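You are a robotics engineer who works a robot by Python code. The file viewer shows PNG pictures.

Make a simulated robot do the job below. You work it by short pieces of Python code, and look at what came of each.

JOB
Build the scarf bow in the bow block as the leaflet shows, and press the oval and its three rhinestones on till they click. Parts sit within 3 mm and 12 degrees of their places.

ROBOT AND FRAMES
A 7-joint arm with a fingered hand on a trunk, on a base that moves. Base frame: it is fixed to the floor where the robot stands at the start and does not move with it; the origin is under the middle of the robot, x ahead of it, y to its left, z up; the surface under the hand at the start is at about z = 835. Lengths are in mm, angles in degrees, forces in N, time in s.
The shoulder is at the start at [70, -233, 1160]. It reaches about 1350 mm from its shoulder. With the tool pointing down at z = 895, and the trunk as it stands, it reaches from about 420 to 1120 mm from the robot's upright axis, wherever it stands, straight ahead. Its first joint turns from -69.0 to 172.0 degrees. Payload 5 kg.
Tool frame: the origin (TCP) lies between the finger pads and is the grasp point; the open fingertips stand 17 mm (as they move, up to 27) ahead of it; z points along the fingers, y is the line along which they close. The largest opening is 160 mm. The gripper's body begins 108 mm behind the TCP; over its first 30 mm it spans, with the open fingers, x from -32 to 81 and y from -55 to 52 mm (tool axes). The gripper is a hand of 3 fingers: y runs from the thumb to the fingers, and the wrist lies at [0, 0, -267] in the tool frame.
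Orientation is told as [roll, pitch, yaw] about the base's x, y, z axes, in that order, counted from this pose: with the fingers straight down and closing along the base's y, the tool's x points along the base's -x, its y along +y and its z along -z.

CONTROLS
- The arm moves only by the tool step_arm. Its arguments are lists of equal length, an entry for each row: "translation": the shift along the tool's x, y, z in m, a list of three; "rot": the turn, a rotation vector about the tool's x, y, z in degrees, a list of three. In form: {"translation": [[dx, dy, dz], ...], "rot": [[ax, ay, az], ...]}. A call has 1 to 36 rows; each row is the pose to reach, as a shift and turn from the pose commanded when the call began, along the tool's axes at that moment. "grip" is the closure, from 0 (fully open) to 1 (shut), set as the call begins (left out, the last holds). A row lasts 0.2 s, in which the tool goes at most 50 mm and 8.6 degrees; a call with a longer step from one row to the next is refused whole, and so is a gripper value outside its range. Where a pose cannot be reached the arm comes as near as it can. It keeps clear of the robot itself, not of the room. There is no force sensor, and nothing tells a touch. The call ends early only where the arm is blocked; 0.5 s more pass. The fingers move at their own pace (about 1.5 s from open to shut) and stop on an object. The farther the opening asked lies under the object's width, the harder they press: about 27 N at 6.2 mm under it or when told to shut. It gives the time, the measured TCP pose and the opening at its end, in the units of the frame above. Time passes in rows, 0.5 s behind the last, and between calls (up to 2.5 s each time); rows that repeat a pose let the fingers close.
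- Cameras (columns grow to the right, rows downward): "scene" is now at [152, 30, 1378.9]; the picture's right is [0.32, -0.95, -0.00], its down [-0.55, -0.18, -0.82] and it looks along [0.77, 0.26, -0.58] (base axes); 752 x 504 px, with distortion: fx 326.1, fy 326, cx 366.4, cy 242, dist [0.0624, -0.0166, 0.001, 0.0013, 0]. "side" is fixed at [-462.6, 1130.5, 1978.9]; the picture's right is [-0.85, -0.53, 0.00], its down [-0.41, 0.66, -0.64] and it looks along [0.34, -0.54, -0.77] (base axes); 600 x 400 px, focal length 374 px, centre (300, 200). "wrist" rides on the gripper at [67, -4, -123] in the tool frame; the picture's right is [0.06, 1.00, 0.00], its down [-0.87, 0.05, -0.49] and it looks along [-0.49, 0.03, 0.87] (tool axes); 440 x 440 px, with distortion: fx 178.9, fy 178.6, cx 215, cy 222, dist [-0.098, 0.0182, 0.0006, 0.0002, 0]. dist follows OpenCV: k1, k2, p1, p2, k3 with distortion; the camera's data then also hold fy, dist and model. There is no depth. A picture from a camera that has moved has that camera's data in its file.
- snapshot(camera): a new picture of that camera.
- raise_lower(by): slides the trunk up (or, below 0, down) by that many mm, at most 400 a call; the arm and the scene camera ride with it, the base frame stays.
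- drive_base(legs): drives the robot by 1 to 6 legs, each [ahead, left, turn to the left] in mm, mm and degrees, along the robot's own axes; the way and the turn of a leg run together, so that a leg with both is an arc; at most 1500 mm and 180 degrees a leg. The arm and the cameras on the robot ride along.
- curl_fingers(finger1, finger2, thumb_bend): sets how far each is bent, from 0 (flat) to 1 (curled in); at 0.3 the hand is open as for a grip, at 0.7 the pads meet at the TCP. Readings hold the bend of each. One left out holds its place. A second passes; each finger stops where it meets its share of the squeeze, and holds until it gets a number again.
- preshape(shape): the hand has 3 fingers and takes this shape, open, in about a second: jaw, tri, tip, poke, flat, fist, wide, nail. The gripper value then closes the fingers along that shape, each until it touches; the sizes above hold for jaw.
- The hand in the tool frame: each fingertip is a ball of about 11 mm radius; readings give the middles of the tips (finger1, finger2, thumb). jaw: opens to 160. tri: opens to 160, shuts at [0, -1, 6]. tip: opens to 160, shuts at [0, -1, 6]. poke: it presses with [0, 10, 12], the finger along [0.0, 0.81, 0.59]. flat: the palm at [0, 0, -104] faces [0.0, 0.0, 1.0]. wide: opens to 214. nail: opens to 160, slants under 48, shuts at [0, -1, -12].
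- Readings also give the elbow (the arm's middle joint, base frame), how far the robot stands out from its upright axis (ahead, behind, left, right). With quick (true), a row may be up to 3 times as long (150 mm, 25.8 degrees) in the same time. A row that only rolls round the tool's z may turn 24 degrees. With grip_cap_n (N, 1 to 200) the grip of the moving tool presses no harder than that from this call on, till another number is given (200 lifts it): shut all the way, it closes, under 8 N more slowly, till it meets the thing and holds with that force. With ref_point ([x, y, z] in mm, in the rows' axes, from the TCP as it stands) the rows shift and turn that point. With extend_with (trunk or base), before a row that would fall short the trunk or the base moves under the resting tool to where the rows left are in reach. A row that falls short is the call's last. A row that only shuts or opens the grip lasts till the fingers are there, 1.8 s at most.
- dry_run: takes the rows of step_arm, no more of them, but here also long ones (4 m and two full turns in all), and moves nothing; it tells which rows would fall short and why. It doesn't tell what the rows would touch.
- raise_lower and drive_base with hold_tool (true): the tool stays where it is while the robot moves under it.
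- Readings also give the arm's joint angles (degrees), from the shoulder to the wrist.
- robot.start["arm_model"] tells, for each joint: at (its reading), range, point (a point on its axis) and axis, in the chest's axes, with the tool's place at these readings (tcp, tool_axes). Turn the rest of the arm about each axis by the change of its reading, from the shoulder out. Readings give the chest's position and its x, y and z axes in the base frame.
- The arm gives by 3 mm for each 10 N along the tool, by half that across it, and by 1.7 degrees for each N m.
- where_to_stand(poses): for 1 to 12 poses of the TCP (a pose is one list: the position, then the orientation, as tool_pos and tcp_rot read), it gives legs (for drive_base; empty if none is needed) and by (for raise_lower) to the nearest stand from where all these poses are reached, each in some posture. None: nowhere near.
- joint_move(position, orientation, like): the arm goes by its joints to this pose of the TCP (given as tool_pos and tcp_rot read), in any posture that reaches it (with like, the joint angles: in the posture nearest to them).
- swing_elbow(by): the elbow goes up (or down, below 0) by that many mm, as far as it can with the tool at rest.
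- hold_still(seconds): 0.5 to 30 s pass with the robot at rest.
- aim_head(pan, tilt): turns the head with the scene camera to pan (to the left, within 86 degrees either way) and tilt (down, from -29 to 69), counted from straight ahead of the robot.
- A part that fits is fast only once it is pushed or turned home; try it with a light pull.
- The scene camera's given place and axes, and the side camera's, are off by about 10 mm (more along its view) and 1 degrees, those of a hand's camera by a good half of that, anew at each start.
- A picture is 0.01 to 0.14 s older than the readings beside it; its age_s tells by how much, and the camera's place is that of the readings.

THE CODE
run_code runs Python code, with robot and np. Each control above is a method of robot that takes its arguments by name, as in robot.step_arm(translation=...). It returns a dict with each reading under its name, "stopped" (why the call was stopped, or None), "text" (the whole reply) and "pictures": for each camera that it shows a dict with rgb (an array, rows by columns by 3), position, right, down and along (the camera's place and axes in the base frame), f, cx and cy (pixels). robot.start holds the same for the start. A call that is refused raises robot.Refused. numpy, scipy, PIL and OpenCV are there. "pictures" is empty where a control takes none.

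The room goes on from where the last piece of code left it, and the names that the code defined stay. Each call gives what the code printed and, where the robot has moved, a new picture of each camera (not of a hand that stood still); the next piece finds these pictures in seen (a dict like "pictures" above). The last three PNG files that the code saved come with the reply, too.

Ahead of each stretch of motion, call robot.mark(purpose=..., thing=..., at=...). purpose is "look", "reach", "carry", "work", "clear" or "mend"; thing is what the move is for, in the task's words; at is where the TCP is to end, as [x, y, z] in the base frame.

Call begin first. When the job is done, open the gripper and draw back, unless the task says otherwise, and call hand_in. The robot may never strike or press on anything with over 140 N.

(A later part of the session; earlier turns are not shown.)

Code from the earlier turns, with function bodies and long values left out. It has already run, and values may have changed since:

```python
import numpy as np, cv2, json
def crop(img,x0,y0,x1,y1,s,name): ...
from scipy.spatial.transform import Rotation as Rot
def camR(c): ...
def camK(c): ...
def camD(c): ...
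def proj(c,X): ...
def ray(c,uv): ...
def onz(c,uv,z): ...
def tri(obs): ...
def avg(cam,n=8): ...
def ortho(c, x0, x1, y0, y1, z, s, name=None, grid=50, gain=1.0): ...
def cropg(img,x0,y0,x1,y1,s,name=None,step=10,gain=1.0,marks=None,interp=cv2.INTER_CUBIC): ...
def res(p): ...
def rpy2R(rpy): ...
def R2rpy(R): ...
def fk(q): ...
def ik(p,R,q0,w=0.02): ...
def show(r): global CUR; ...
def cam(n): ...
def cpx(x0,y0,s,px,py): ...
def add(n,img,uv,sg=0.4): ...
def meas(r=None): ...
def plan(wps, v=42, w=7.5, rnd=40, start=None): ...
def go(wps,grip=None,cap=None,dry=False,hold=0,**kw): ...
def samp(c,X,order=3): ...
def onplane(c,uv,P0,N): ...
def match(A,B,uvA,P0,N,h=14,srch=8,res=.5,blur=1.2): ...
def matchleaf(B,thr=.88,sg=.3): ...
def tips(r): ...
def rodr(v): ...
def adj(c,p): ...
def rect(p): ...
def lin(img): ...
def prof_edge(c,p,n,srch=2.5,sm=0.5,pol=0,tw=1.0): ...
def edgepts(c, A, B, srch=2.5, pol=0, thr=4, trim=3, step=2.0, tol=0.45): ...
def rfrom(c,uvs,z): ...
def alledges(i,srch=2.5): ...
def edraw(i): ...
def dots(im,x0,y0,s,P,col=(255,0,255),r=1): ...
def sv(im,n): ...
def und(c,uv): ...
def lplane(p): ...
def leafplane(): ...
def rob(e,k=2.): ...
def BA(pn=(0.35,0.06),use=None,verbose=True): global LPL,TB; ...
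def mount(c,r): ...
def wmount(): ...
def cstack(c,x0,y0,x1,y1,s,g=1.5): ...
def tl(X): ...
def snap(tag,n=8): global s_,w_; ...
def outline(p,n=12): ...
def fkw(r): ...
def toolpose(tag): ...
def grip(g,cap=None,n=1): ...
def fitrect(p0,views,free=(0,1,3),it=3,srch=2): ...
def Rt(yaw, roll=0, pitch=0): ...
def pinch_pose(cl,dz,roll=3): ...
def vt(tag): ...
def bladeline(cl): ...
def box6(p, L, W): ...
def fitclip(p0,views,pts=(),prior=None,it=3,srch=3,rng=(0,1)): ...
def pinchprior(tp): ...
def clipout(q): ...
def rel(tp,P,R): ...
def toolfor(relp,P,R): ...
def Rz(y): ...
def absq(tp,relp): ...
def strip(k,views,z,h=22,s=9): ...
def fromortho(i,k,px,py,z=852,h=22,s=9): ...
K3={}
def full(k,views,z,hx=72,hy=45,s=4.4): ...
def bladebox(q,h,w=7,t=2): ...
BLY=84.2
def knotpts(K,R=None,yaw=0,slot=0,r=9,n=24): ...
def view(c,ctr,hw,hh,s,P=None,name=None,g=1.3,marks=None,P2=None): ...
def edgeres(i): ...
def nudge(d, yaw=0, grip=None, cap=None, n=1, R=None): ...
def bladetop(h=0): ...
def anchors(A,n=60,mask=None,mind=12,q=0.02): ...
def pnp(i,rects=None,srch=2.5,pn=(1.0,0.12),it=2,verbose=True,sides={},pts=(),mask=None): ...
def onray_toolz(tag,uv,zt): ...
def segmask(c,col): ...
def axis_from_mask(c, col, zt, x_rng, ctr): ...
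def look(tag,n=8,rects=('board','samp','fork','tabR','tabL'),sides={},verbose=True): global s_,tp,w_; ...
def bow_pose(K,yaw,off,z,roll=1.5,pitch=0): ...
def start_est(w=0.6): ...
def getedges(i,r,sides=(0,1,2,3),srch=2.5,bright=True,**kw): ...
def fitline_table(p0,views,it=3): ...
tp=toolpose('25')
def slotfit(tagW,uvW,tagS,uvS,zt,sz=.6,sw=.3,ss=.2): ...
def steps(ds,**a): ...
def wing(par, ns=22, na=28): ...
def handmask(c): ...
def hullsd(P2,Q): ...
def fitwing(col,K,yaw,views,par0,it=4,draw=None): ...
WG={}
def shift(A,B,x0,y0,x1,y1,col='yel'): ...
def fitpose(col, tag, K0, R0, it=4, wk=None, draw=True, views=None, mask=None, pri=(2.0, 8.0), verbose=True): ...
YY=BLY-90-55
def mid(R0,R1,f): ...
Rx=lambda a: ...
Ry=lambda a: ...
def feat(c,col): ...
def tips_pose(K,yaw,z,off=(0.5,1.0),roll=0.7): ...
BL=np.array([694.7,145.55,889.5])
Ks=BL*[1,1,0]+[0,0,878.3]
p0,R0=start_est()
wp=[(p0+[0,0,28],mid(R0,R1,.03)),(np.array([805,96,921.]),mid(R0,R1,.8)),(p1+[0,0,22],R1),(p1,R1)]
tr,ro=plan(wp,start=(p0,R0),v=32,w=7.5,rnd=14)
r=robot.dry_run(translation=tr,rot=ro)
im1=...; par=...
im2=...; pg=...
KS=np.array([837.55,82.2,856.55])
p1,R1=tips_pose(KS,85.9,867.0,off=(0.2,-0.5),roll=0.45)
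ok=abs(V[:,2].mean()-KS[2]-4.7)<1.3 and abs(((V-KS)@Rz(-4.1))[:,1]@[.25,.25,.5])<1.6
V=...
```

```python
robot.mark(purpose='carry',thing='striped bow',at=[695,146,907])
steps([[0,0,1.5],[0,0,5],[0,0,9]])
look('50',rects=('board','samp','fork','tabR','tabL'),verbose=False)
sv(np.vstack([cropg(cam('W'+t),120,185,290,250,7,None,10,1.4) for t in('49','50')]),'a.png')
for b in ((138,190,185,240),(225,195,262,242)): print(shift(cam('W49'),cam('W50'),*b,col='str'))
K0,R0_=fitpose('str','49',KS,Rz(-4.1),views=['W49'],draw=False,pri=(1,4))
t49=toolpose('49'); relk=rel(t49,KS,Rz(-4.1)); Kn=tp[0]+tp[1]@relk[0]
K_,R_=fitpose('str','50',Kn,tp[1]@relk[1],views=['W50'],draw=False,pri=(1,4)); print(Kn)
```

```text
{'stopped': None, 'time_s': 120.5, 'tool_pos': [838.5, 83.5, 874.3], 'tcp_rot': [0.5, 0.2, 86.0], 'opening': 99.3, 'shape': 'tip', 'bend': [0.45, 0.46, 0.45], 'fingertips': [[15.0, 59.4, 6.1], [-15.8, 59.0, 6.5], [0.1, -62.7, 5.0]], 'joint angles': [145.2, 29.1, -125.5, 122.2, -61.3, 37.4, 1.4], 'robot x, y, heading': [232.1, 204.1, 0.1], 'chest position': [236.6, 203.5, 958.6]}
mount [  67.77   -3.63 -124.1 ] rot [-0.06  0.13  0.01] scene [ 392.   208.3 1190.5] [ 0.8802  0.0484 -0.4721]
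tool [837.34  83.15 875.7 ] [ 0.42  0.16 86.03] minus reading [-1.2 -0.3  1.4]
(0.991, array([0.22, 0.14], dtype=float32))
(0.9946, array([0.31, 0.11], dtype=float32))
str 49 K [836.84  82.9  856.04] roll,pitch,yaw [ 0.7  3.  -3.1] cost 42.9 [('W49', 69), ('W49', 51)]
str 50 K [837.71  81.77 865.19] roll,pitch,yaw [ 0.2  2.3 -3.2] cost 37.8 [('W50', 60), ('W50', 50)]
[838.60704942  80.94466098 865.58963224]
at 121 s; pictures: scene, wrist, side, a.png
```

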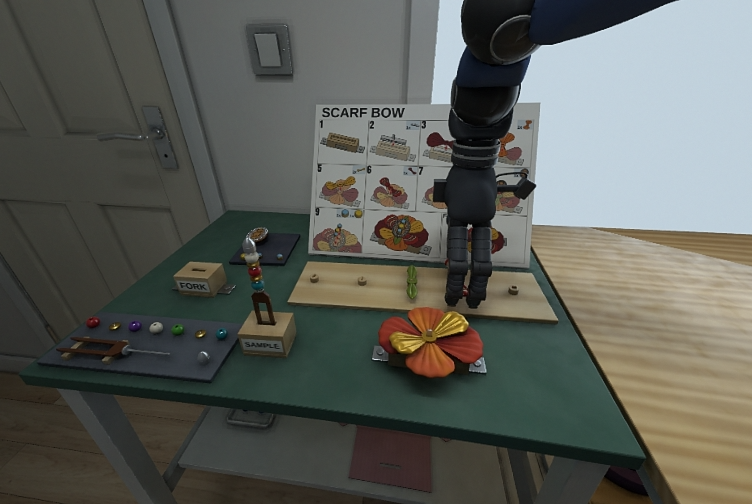

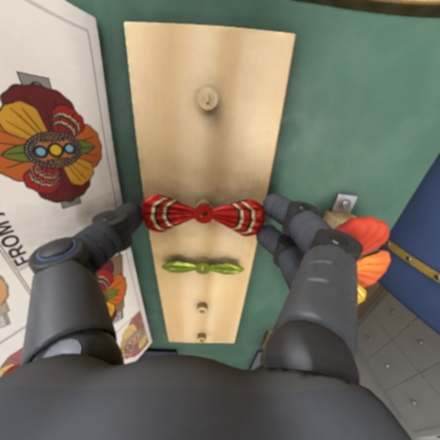

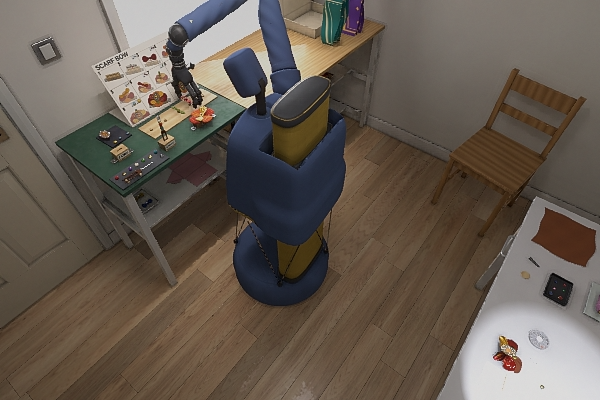

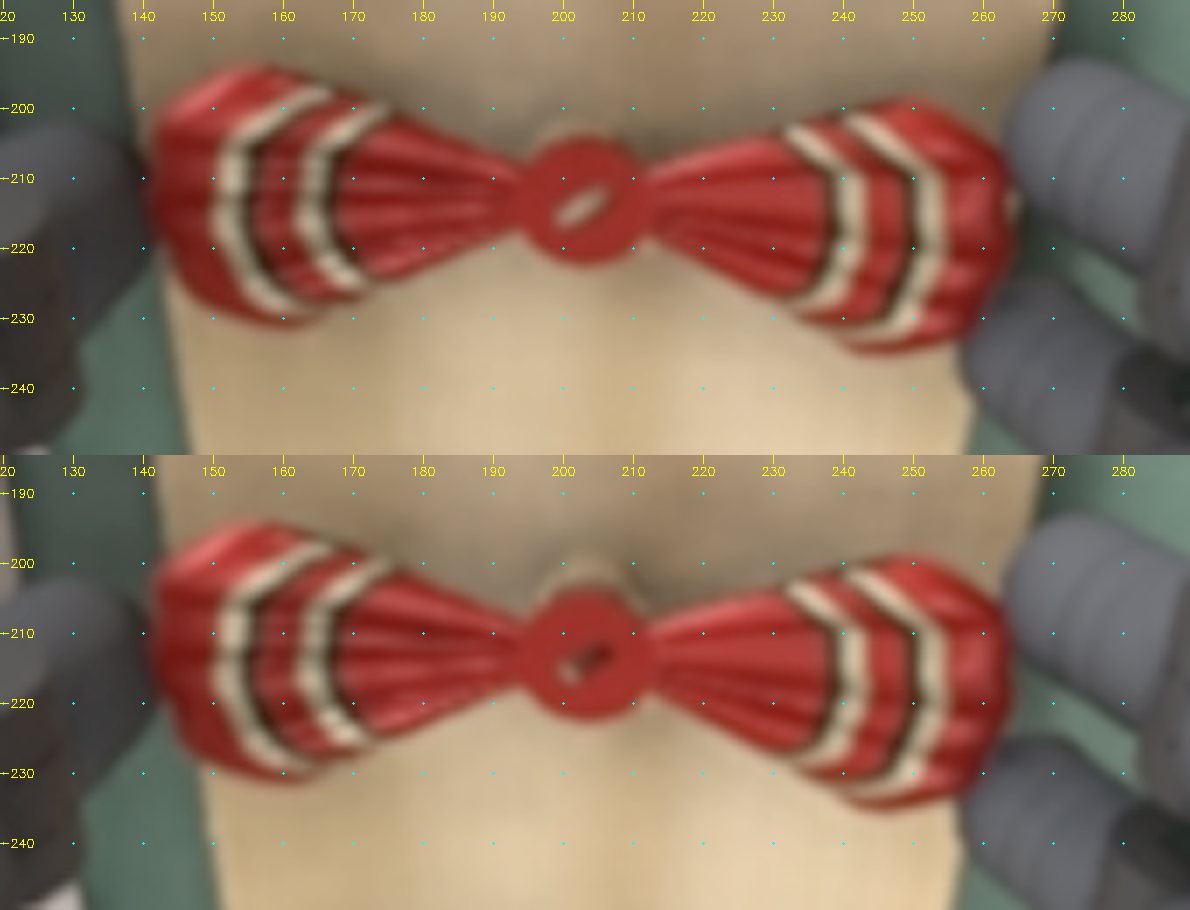

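```python
YS=BLY-90+55
relk=(onray_toolz('50',(202.9,213.8),10.4),tp[1].T@Rz(-3.6)); print(relk[0])
p1,R1=toolfor(relk,BL+[0,0,8.5],Rz(YS)); p0,R0=start_est(); print(p1,R2rpy(R1))
wp=[(p0+[-4,2,42],mid(R0,R1,.12)),(p1+[22,-10,13],mid(R0,R1,.92)),(p1+[0,0,8],R1),(p1,R1)]
tr,ro=plan(wp,start=(p0,R0),v=28,w=6.5,rnd=16); r=robot.dry_run(translation=tr,rot=ro); print(len(tr),r['text'][:100])
if 'every row' in r['text']:
    go(wp,start=(p0,R0),v=28,w=6.5,rnd=16)
    look('51',rects=('board','samp','fork','tabR','tabL'))
    Kn=tp[0]+tp[1]@relk[0]; print('knot',Kn-BL)
    P=knotpts(Kn,R=tp[1]@relk[1],slot=35)
    view(cam('W51'),Kn,24,24,18,P=P,P2=bladetop(),name='a.png')
    view(cam('S51'),Kn,20,20,20,P=P,P2=bladetop(),name='b.png',g=1.6)
```

```text
[ 2.00622074 -0.4367328  10.4       ]
[692.93056215 146.61782664 908.39733106] [  0.41779579   0.15814347 138.83309681]
12 every row is in reach
fingertips at the last pose, as now bent (base frame): [[665.0, 93.0, 901.0], 
12 rows
{'stopped': None, 'time_s': 123.4, 'tool_pos': [692.0, 149.5, 907.9], 'tcp_rot': [0.5, 0.2, 138.7], 'opening': 99.3, 'shape': 'tip', 'bend': [0.45, 0.46, 0.45], 'fingertips': [[15.0, 59.4, 6.1], [-15.8, 59.0, 6.5], [0.1, -62.7, 5.0]], 'joint angles': [149.6, 28.1, -111.9, 135.1, -57.7, 42.3, -29.8], 'robot x, y, heading': [232.1, 204.1, 0.1], 'chest position': [236.0, 203.0, 958.5]}
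mount [  67.29   -3.88 -123.9 ] rot [-0.15 -0.02 -0.12] scene [ 391.3  208.5 1192. ] [ 0.8805  0.0483 -0.4716]
W51 dp [ 1.81  1.17 -0.51 -0.07  0.01 -0.04] cost 12.6 edges [('board', 0, 55), ('board', 2, 7), ('board', 3, 27), ('tabR', 0, 4), ('tabR', 1, 17), ('tabR', 2, 8)] pts 0
tool [690.72 147.57 910.45] [  0.55   0.29 138.65] minus reading [-1.3 -1.9  2.5]
knot [-2.21553254  0.91100386 10.55627992]
a.png origin 179 190 scale 18
b.png origin 410 305 scale 20
at 123 s; pictures: scene, wrist, side, a.png, b.png
```

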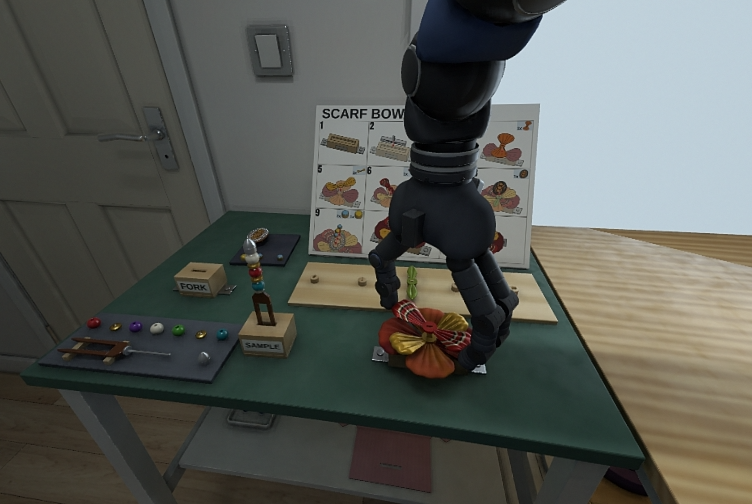

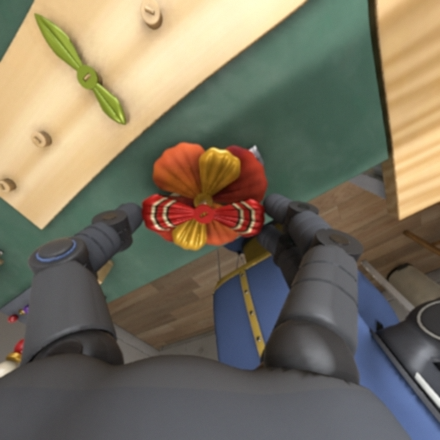

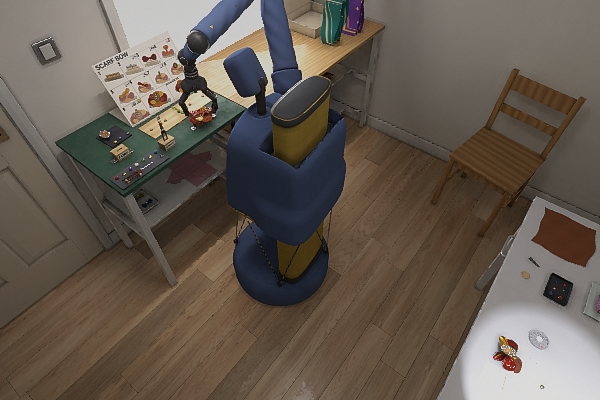

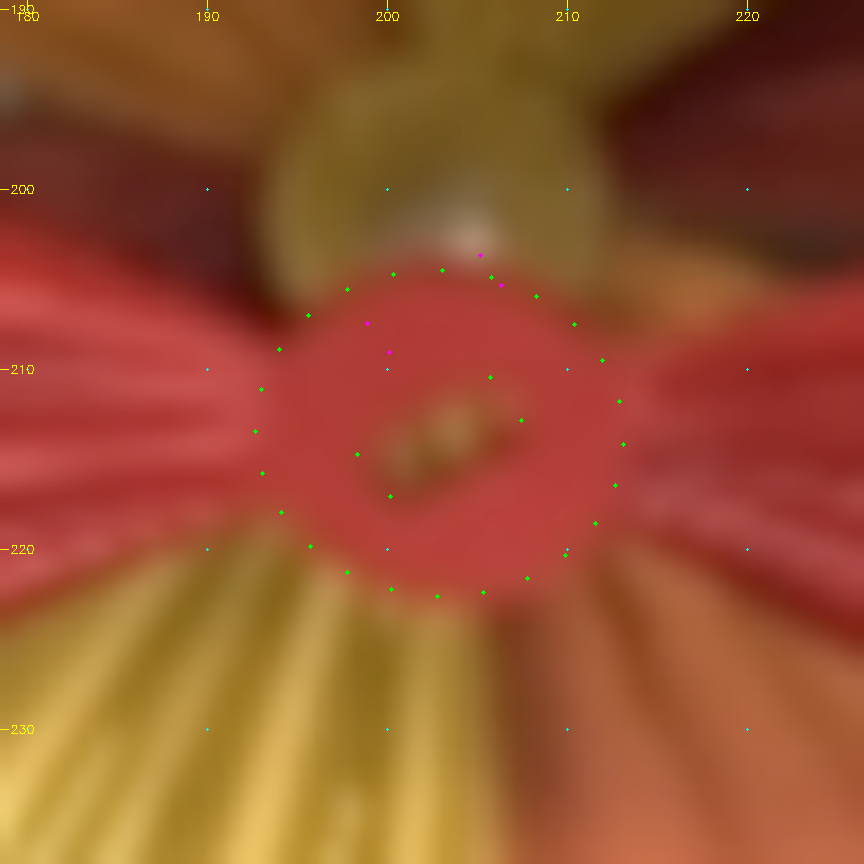

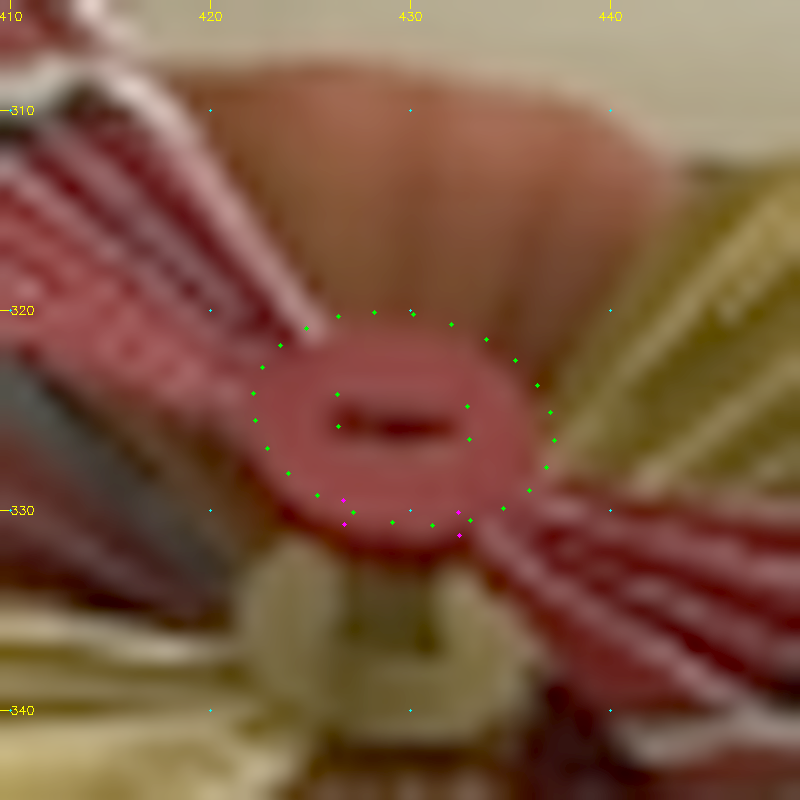

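```python
print(proj(cam('W51'),BL*[1,1,0]+[0,0,878.6]))
X=slotfit('51',(203.2,214.0),'51',(429.3,325.6),10.4)
c=cam('W51'); ims=[view(c,K3['grn'],14,14,14,P=knotpts(K3['grn'],yaw=-4.1,slot=90)),view(c,BL*[1,1,0]+[0,0,878.6],14,14,14,P=knotpts(BL*[1,1,0]+[0,0,878.6],yaw=YY,slot=-35),P2=bladetop(),g=1.8),view(cam('W47'),K3['grn'],14,14,14,P=knotpts(K3['grn'],yaw=-4.1,slot=90))]
sv(np.hstack(ims),'a.png')
```

```text
[203.1194332  201.72935129]
slot-blade [-2.57  1.15 10.35] res [-0.8  0.4  0.8  0.2  0.3] tool [ 1.58 -0.39 10.6 ]
None origin 72 63 scale 14
None origin 189 188 scale 14
None origin 189 259 scale 14
at 123 s; pictures: a.png
```

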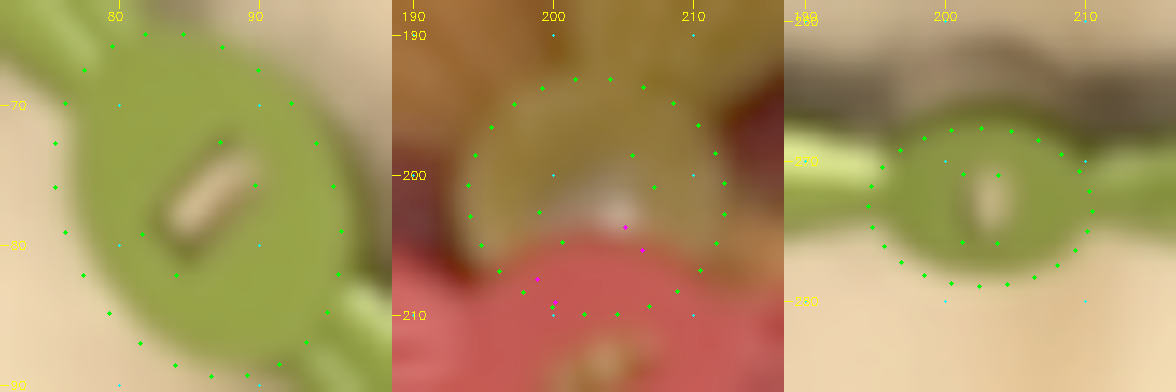

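```python
relk=rel(tp,X,tp[1]@relk[1])
p1,R1=toolfor(relk,BL+[0,0,4.2],Rz(YS))
go([(p1+[0,0,1.5],R1),(p1,R1)],start=tp,v=3.5,rnd=1)
look('52',rects=('board','samp','fork','tabR','tabL'),verbose=False)
Kn=tp[0]+tp[1]@relk[0]; print('knot',Kn-BL)
P=knotpts(Kn,R=tp[1]@relk[1],slot=35); PY=knotpts(BL*[1,1,0]+[0,0,878.6],yaw=YY,slot=-35)[:24]
view(cam('W52'),Kn,24,24,18,P=P,P2=np.r_[bladetop(),PY],name='a.png',g=1.6)
view(cam('S52'),Kn,20,20,20,P=P,P2=bladetop(),name='b.png',g=1.6)
```

```text
5 rows
{'stopped': None, 'time_s': 124.6, 'tool_pos': [696.4, 146.2, 901.9], 'tcp_rot': [0.5, 0.1, 138.6], 'opening': 99.2, 'shape': 'tip', 'bend': [0.45, 0.46, 0.45], 'fingertips': [[15.0, 59.4, 6.1], [-15.8, 59.0, 6.5], [0.1, -62.7, 5.0]], 'joint angles': [148.9, 28.2, -112.4, 135.2, -57.8, 41.4, -30.3], 'robot x, y, heading': [232.1, 204.1, 0.1], 'chest position': [236.1, 203.1, 958.5]}
mount [  66.32   -4.54 -124.03] rot [-0.22  0.03 -0.05] scene [ 391.4  208.6 1192. ] [ 0.8804  0.0483 -0.4717]
tool [695.32 144.85 903.51] [  0.53   0.24 138.59] minus reading [-1.1 -1.3  1.6]
knot [ 2.03427446 -1.55357879  3.41732715]
a.png origin 179 190 scale 18
b.png origin 411 307 scale 20
at 125 s; pictures: scene, wrist, side, a.png, b.png
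```

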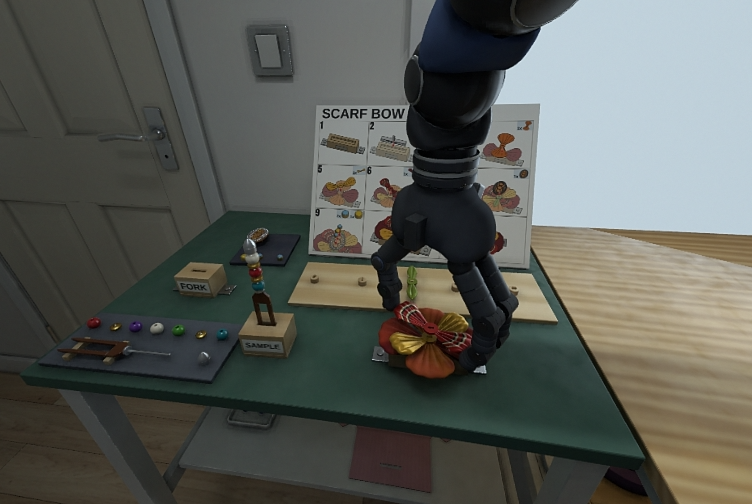

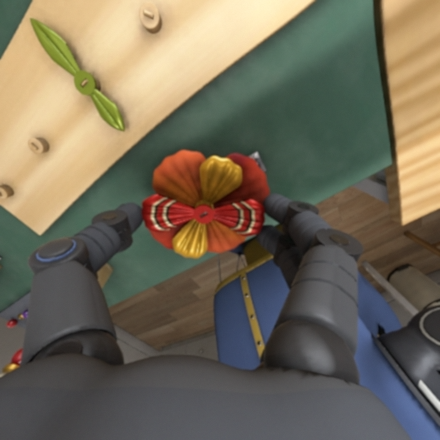

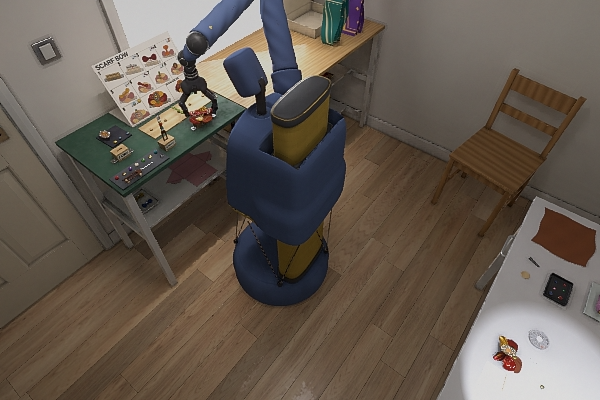

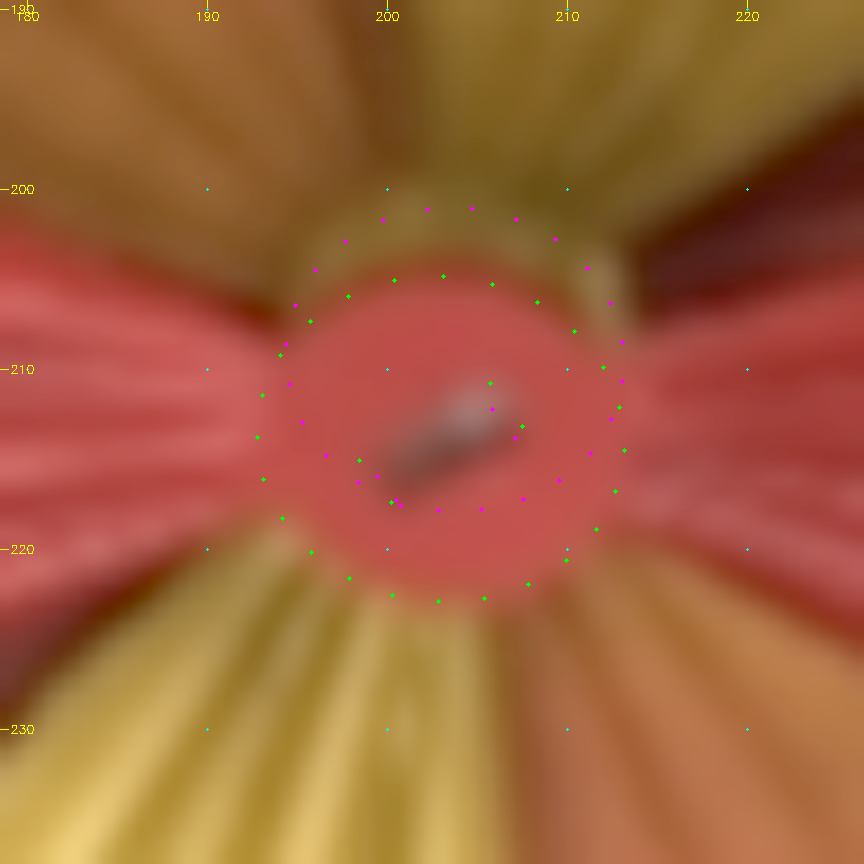

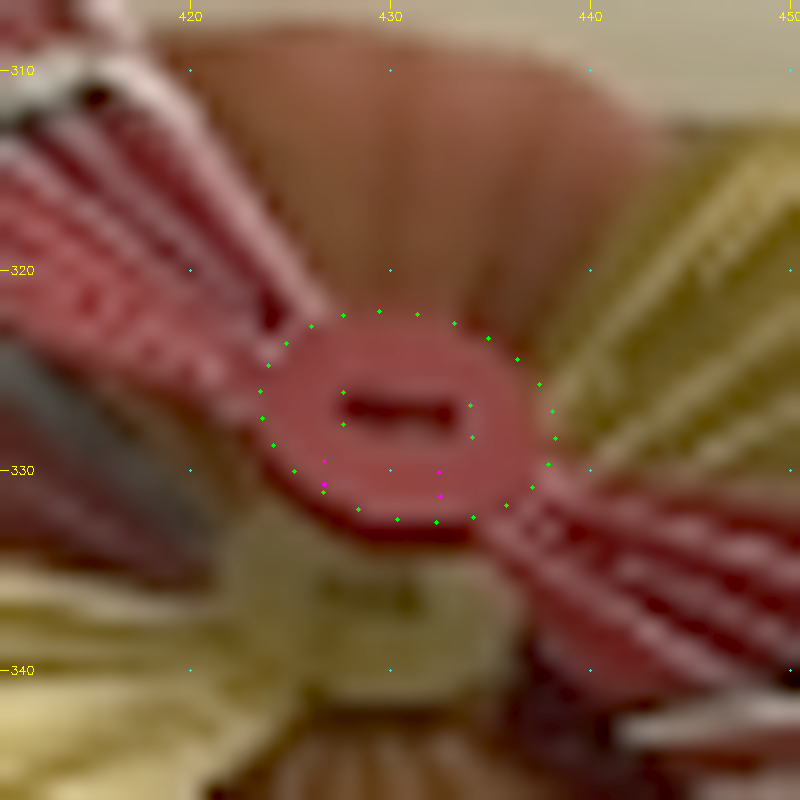

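```python
steps([[-1.3,0.8,0.2],[-1.3,0.8,-0.3],[-1.3,0.8,-2.2],[-1.3,0.8,-4.4]])
look('53',rects=('board','samp','fork','tabR','tabL'),verbose=False)
Kn=tp[0]+tp[1]@relk[0]; print('knot',Kn-BL)
P=knotpts(Kn,R=tp[1]@relk[1],slot=35)
view(cam('W53'),Kn,24,24,18,P=P,P2=bladetop(),name='a.png',g=1.6)
view(cam('S53'),Kn,20,20,20,P=P,P2=bladetop(),name='b.png',g=1.6)
```

```text
{'stopped': None, 'time_s': 125.9, 'tool_pos': [695.2, 149.0, 895.1], 'tcp_rot': [0.5, 0.1, 138.6], 'opening': 99.2, 'shape': 'tip', 'bend': [0.45, 0.46, 0.45], 'fingertips': [[15.0, 59.4, 6.1], [-15.8, 59.0, 6.5], [0.1, -62.7, 5.0]], 'joint angles': [148.4, 28.0, -112.3, 135.4, -57.7, 40.8, -29.8], 'robot x, y, heading': [232.1, 204.1, 0.1], 'chest position': [236.1, 203.1, 958.5]}
mount [  66.94   -4.28 -125.13] rot [-0.15 -0.05  0.02] scene [ 391.4  208.6 1192. ] [ 0.8804  0.0483 -0.4717]
tool [694.56 146.48 898.64] [  0.54   0.21 138.67] minus reading [-0.6 -2.5  3.5]
knot [ 1.27102782  0.07575216 -1.45614234]
a.png origin 179 190 scale 18
b.png origin 409 311 scale 20
at 126 s; pictures: scene, wrist, side, a.png, b.png
```

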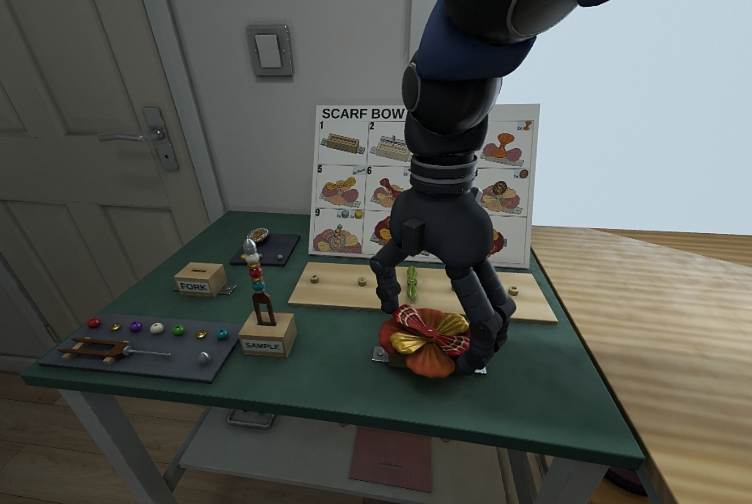

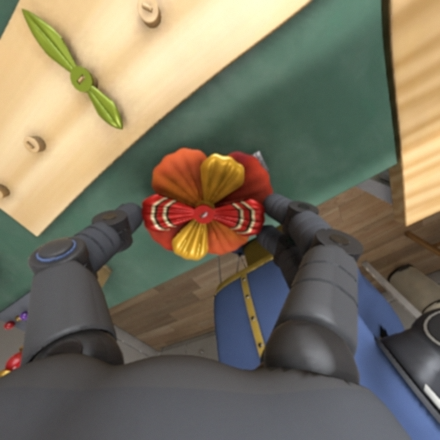

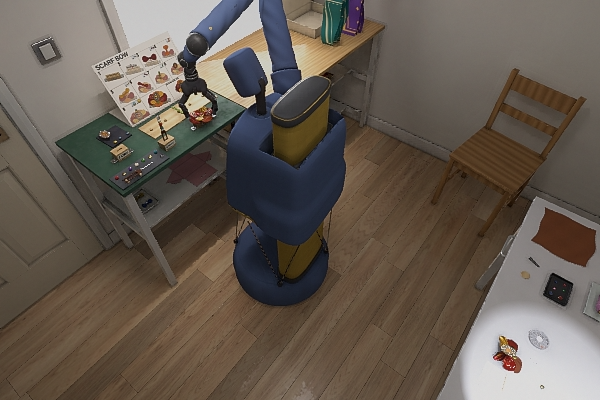

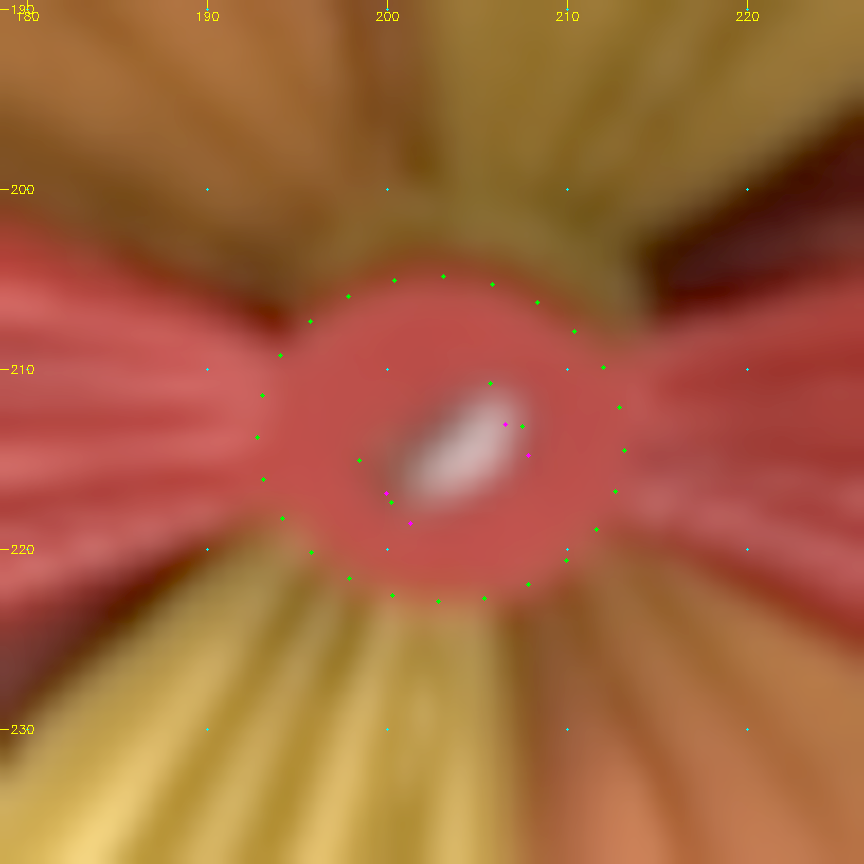

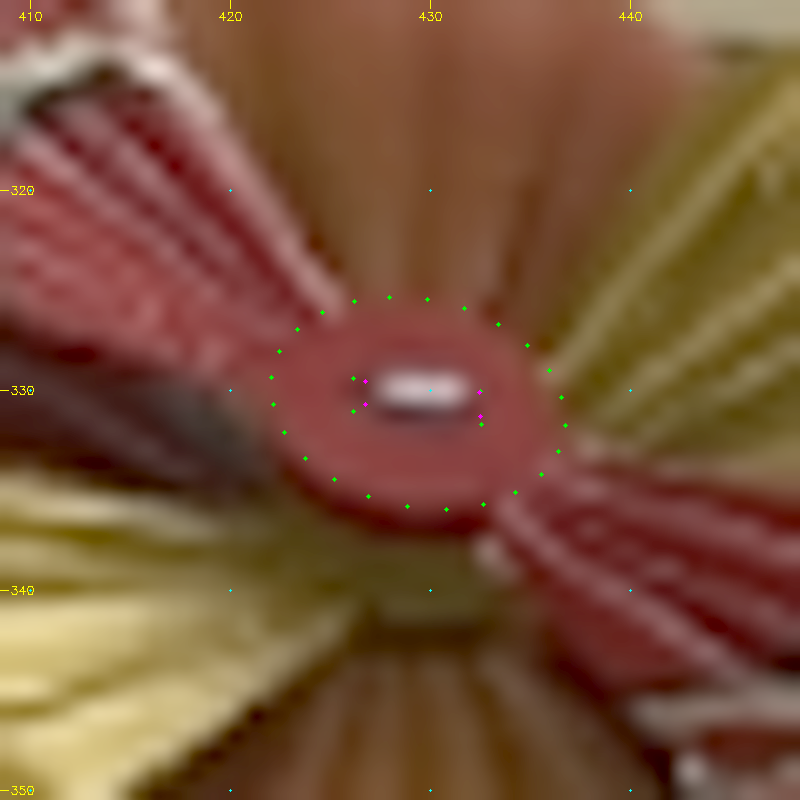

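```python
steps([[-0.5,0,-1.8],[-0.6,0,-3.6]])
robot.mark(purpose='clear',thing='striped bow',at=[694,146,895])
grip(0.3)
look('54',rects=('board','samp','fork','tabR','tabL'),verbose=False)
Ks=BL*[1,1,0]+[0,0,881.5]
P=knotpts(Ks,yaw=YS,slot=35)
view(cam('W54'),Ks,75,60,7,P=P,P2=bladetop(),name='a.png')
view(cam('S54'),Ks,60,50,9,P=P,P2=bladetop(),name='b.png',g=1.6)
pg,im2=fitwing('grn',K3['grn'],-4.1,['W47','W49','W51','W52','W54','S47','S39','W43','W46'],WG['grn'][:16],it=4,draw=['W49','W54','S47'])
view(cam('W54'),K3['grn'],62,62,8,name='c.png',g=1.1)
```

```text
{'stopped': None, 'time_s': 126.7, 'tool_pos': [695.1, 148.0, 893.8], 'tcp_rot': [0.5, 0.1, 138.7], 'opening': 99.2, 'shape': 'tip', 'bend': [0.45, 0.46, 0.45], 'fingertips': [[15.0, 59.4, 6.1], [-15.8, 59.0, 6.5], [0.1, -62.7, 5.0]], 'joint angles': [148.2, 28.0, -112.3, 135.7, -57.6, 40.5, -29.5], 'robot x, y, heading': [232.1, 204.1, 0.1], 'chest position': [236.1, 203.1, 958.5]}
{'stopped': None, 'time_s': 127.8, 'tool_pos': [695.2, 148.0, 893.7], 'tcp_rot': [0.5, 0.1, 138.6], 'opening': 109.2, 'shape': 'tip', 'bend': [0.42, 0.42, 0.43], 'fingertips': [[14.6, 65.9, 5.3], [-15.0, 65.4, 6.1], [-0.3, -67.5, 4.5]], 'joint angles': [148.2, 28.0, -112.3, 135.7, -57.6, 40.5, -29.5], 'robot x, y, heading': [232.1, 204.1, 0.1], 'chest position': [236.1, 203.1, 958.5]}
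mount [  66.82   -3.51 -124.02] rot [-0.16 -0.06  0.14] scene [ 391.5  208.6 1192. ] [ 0.8804  0.0483 -0.4717]
tool [693.53 146.29 895.59] [  0.56   0.17 138.7 ] minus reading [-1.7 -1.7  1.9]
a.png origin 128 153 scale 7
b.png origin 369 285 scale 9
grn L 47.0 dyaw 0.69 cost 83.4 n 393
 r [ 8.  17.7 27.5 34.5 39.9 44.2] 
 w [4.3 7.1 8.7 7.1 5.6 3.2] 
 t [0.3 1.9 3.7 5.3 3.5 1.4] 
 h [-4.6 -4.  -3.3 -2.8 -2.4 -2.  -1.8]
c.png origin 14 15 scale 8
at 128 s; pictures: scene, wrist, side, a.png, b.png, c.png
```

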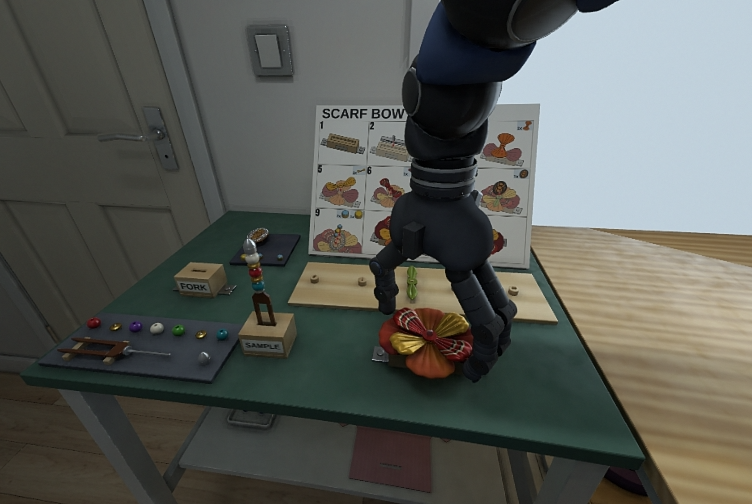

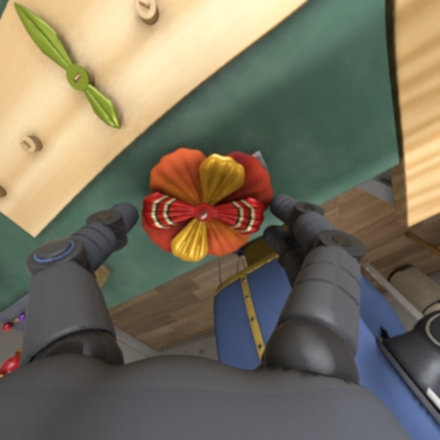

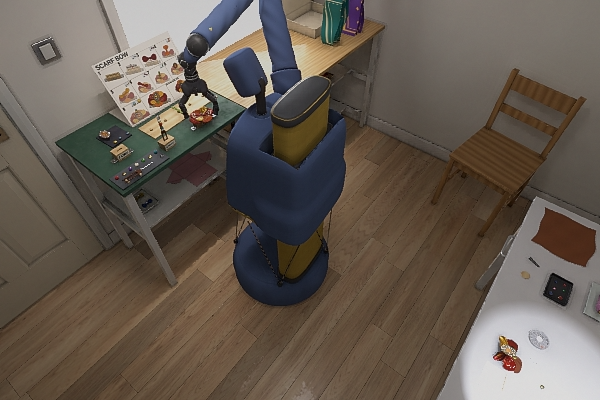

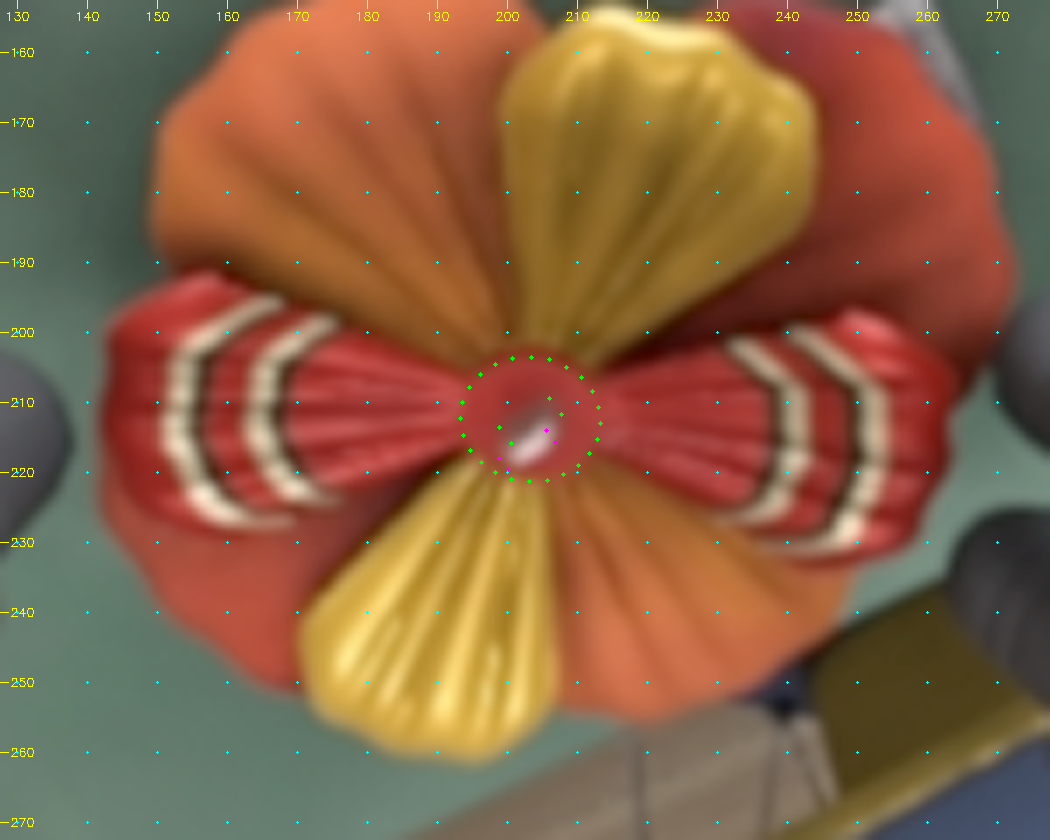

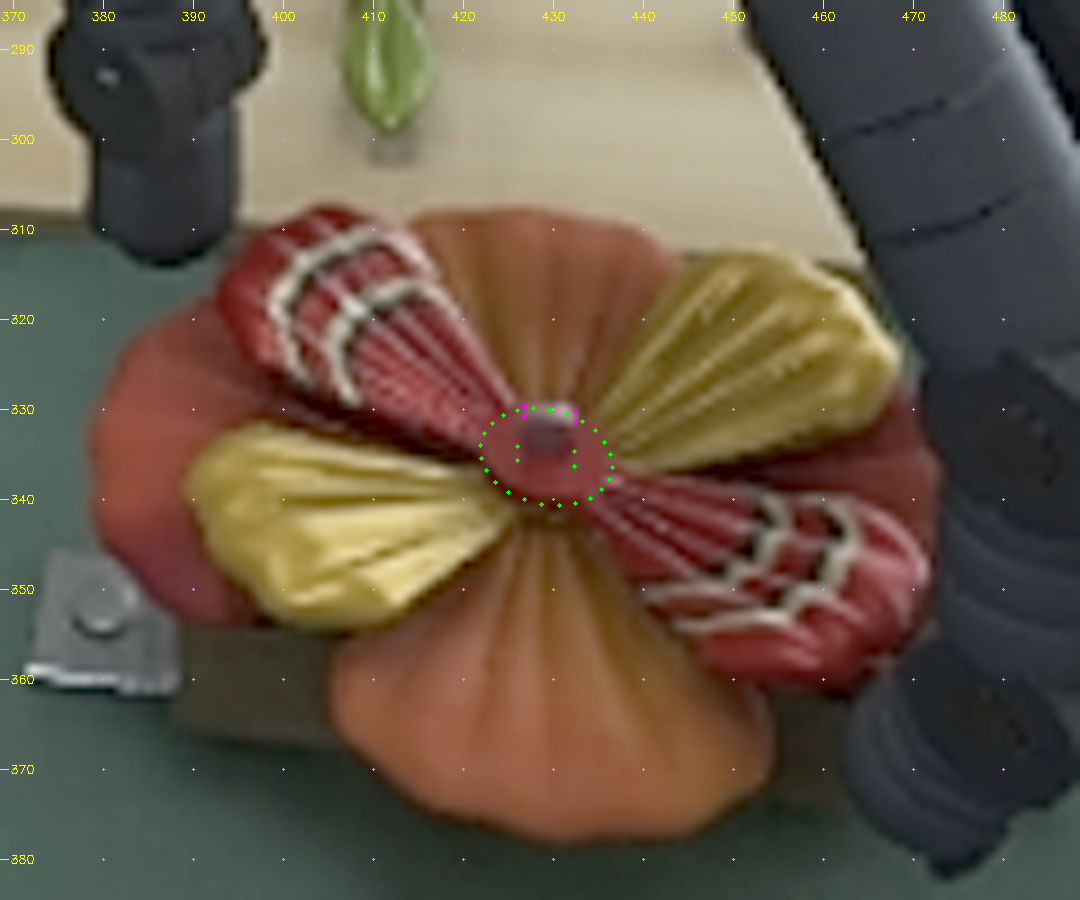

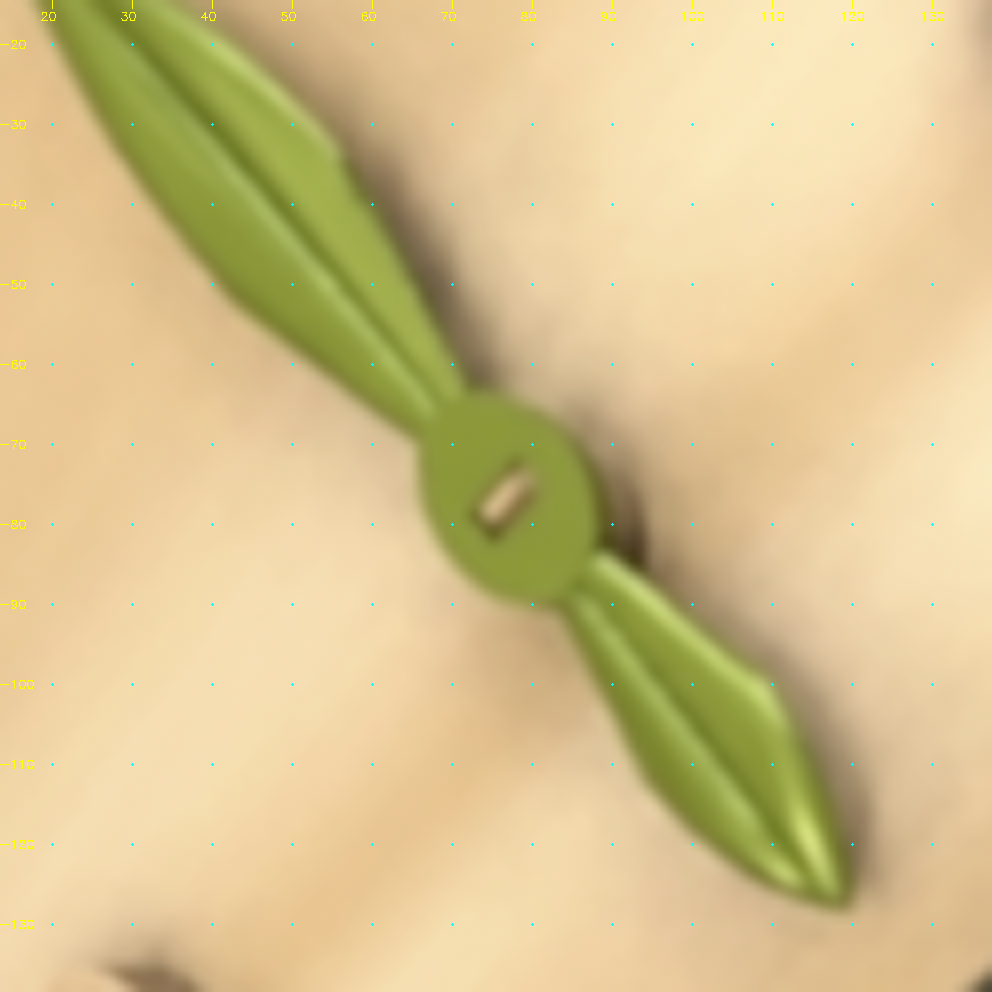

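```python
KG=np.array([842.65,155.9,856.55]); YG=-3.5
p1,R1=tips_pose(KG,YG+90,865.5,off=(0.6,5.5),roll=1.0); p0,R0=start_est()
robot.mark(purpose='reach',thing='green leaf',at=np.round(p1).tolist())
wp=[(p0+[0,0,28],mid(R0,R1,.03)),(np.array([825,154,921.]),mid(R0,R1,.85)),(p1+[0,0,24],R1),(p1,R1)]
tr,ro=plan(wp,start=(p0,R0),v=32,w=7.5,rnd=14); r=robot.dry_run(translation=tr,rot=ro); print(len(tr),r['text'][:100])
for t_,r_ in zip(tr,ro):
    R=R0@Rot.from_rotvec(np.radians(r_)).as_matrix(); P_=p0+R0@np.array(t_)*1000; print(np.round(P_),np.round(R2rpy(R)),'f',np.round(P_+R@[15,66,6.5]),np.round(P_+R@[-15,66,6.5]),np.round(P_+R@[0,-68,5]))
if 'every row' in r['text']:
    go(wp,start=(p0,R0),v=32,w=7.5,rnd=14)
    look('55',rects=('board','samp','fork','tabR','tabL'))
    V=vt('55'); print(np.round((V-KG)@Rz(YG),1))
    ax=KG+np.array([[r_,0,-1.8] for r_ in (-47,-40,-30,-20,20,30,40,47)])@Rz(YG).T
    view(cam('W55'),KG,90,40,7,P=np.r_[knotpts(KG,yaw=YG,slot=90),ax],P2=V,name='a.png',g=1.2)
    view(cam('S55'),BL+[40,0,-10],75,65,7,P=knotpts(Ks,yaw=YS,slot=35),P2=bladetop(),name='b.png',g=1.6)
```

```text
12 every row is in reach
fingertips at the last pose, as now bent (base frame): [[781.0, 147.0, 858.0],
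[694. 147. 901.] [  1.   0. 138.] f [661.  87. 895.] [639. 107. 895.] [739. 197. 895.]
[695. 147. 917.] [  1.   0. 137.] f [661.  88. 911.] [639. 108. 911.] [741. 196. 911.]
[710. 148. 923.] [  1.   0. 132.] f [671.  92. 917.] [651. 115. 917.] [761. 193. 917.]
[731. 149. 923.] [  1.   0. 125.] f [685.  98. 917.] [668. 123. 917.] [787. 188. 917.]
[752. 150. 922.] [  1.   0. 118.] f [701. 105. 917.] [686. 132. 917.] [811. 182. 916.]
[772. 151. 922.] [  1.   0. 112.] f [716. 113. 916.] [705. 141. 916.] [835. 176. 916.]
[793. 152. 922.] [  1.   0. 105.] f [733. 121. 916.] [725. 150. 916.] [859. 170. 916.]
[814. 153. 921.] [ 1.  0. 98.] f [750. 129. 916.] [746. 159. 916.] [881. 163. 915.]
[833. 155. 911.] [ 1. -0. 92.] f [767. 138. 905.] [766. 168. 905.] [901. 157. 905.]
[846. 156. 888.] [ 1. -0. 87.] f [780. 144. 883.] [781. 174. 883.] [914. 153. 882.]
[848. 156. 871.] [ 1. -0. 87.] f [781. 145. 866.] [783. 175. 866.] [916. 152. 865.]
[848. 156. 866.] [ 1. -0. 87.] f [781. 145. 860.] [783. 175. 860.] [916. 152. 859.]
12 rows
{'stopped': None, 'time_s': 130.7, 'tool_pos': [848.6, 159.2, 863.3], 'tcp_rot': [0.8, -0.4, 86.9], 'opening': 109.3, 'shape': 'tip', 'bend': [0.42, 0.42, 0.43], 'fingertips': [[14.6, 65.9, 5.3], [-15.0, 65.4, 6.1], [-0.3, -67.5, 4.5]], 'joint angles': [139.0, 23.9, -118.7, 118.7, -62.5, 36.2, 5.4], 'robot x, y, heading': [232.1, 204.1, 0.1], 'chest position': [237.2, 203.8, 960.3]}
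mount [  68.22   -4.11 -123.95] rot [-0.21  0.08 -0.02] scene [ 392.5  208.8 1191.5] [ 0.88    0.0482 -0.4725]
W55 dp [ 1.29  0.1  -0.08 -0.   -0.04 -0.01] cost 14.0 edges [('board', 0, 46), ('board', 2, 49), ('board', 3, 35), ('tabR', 0, 20), ('tabR', 1, 20), ('tabR', 2, 24)] pts 0
tool [847.34 157.07 864.82] [ 0.69 -0.19 86.84] minus reading [-1.3 -2.1  1.5]
[[-61.8 -13.5   3.9]
 [-61.9  16.5   3.3]
 [ 73.6   1.    2.5]]
a.png origin 118 176 scale 7
b.png origin 351 249 scale 7
at 131 s; pictures: scene, wrist, side, a.png, b.png
```

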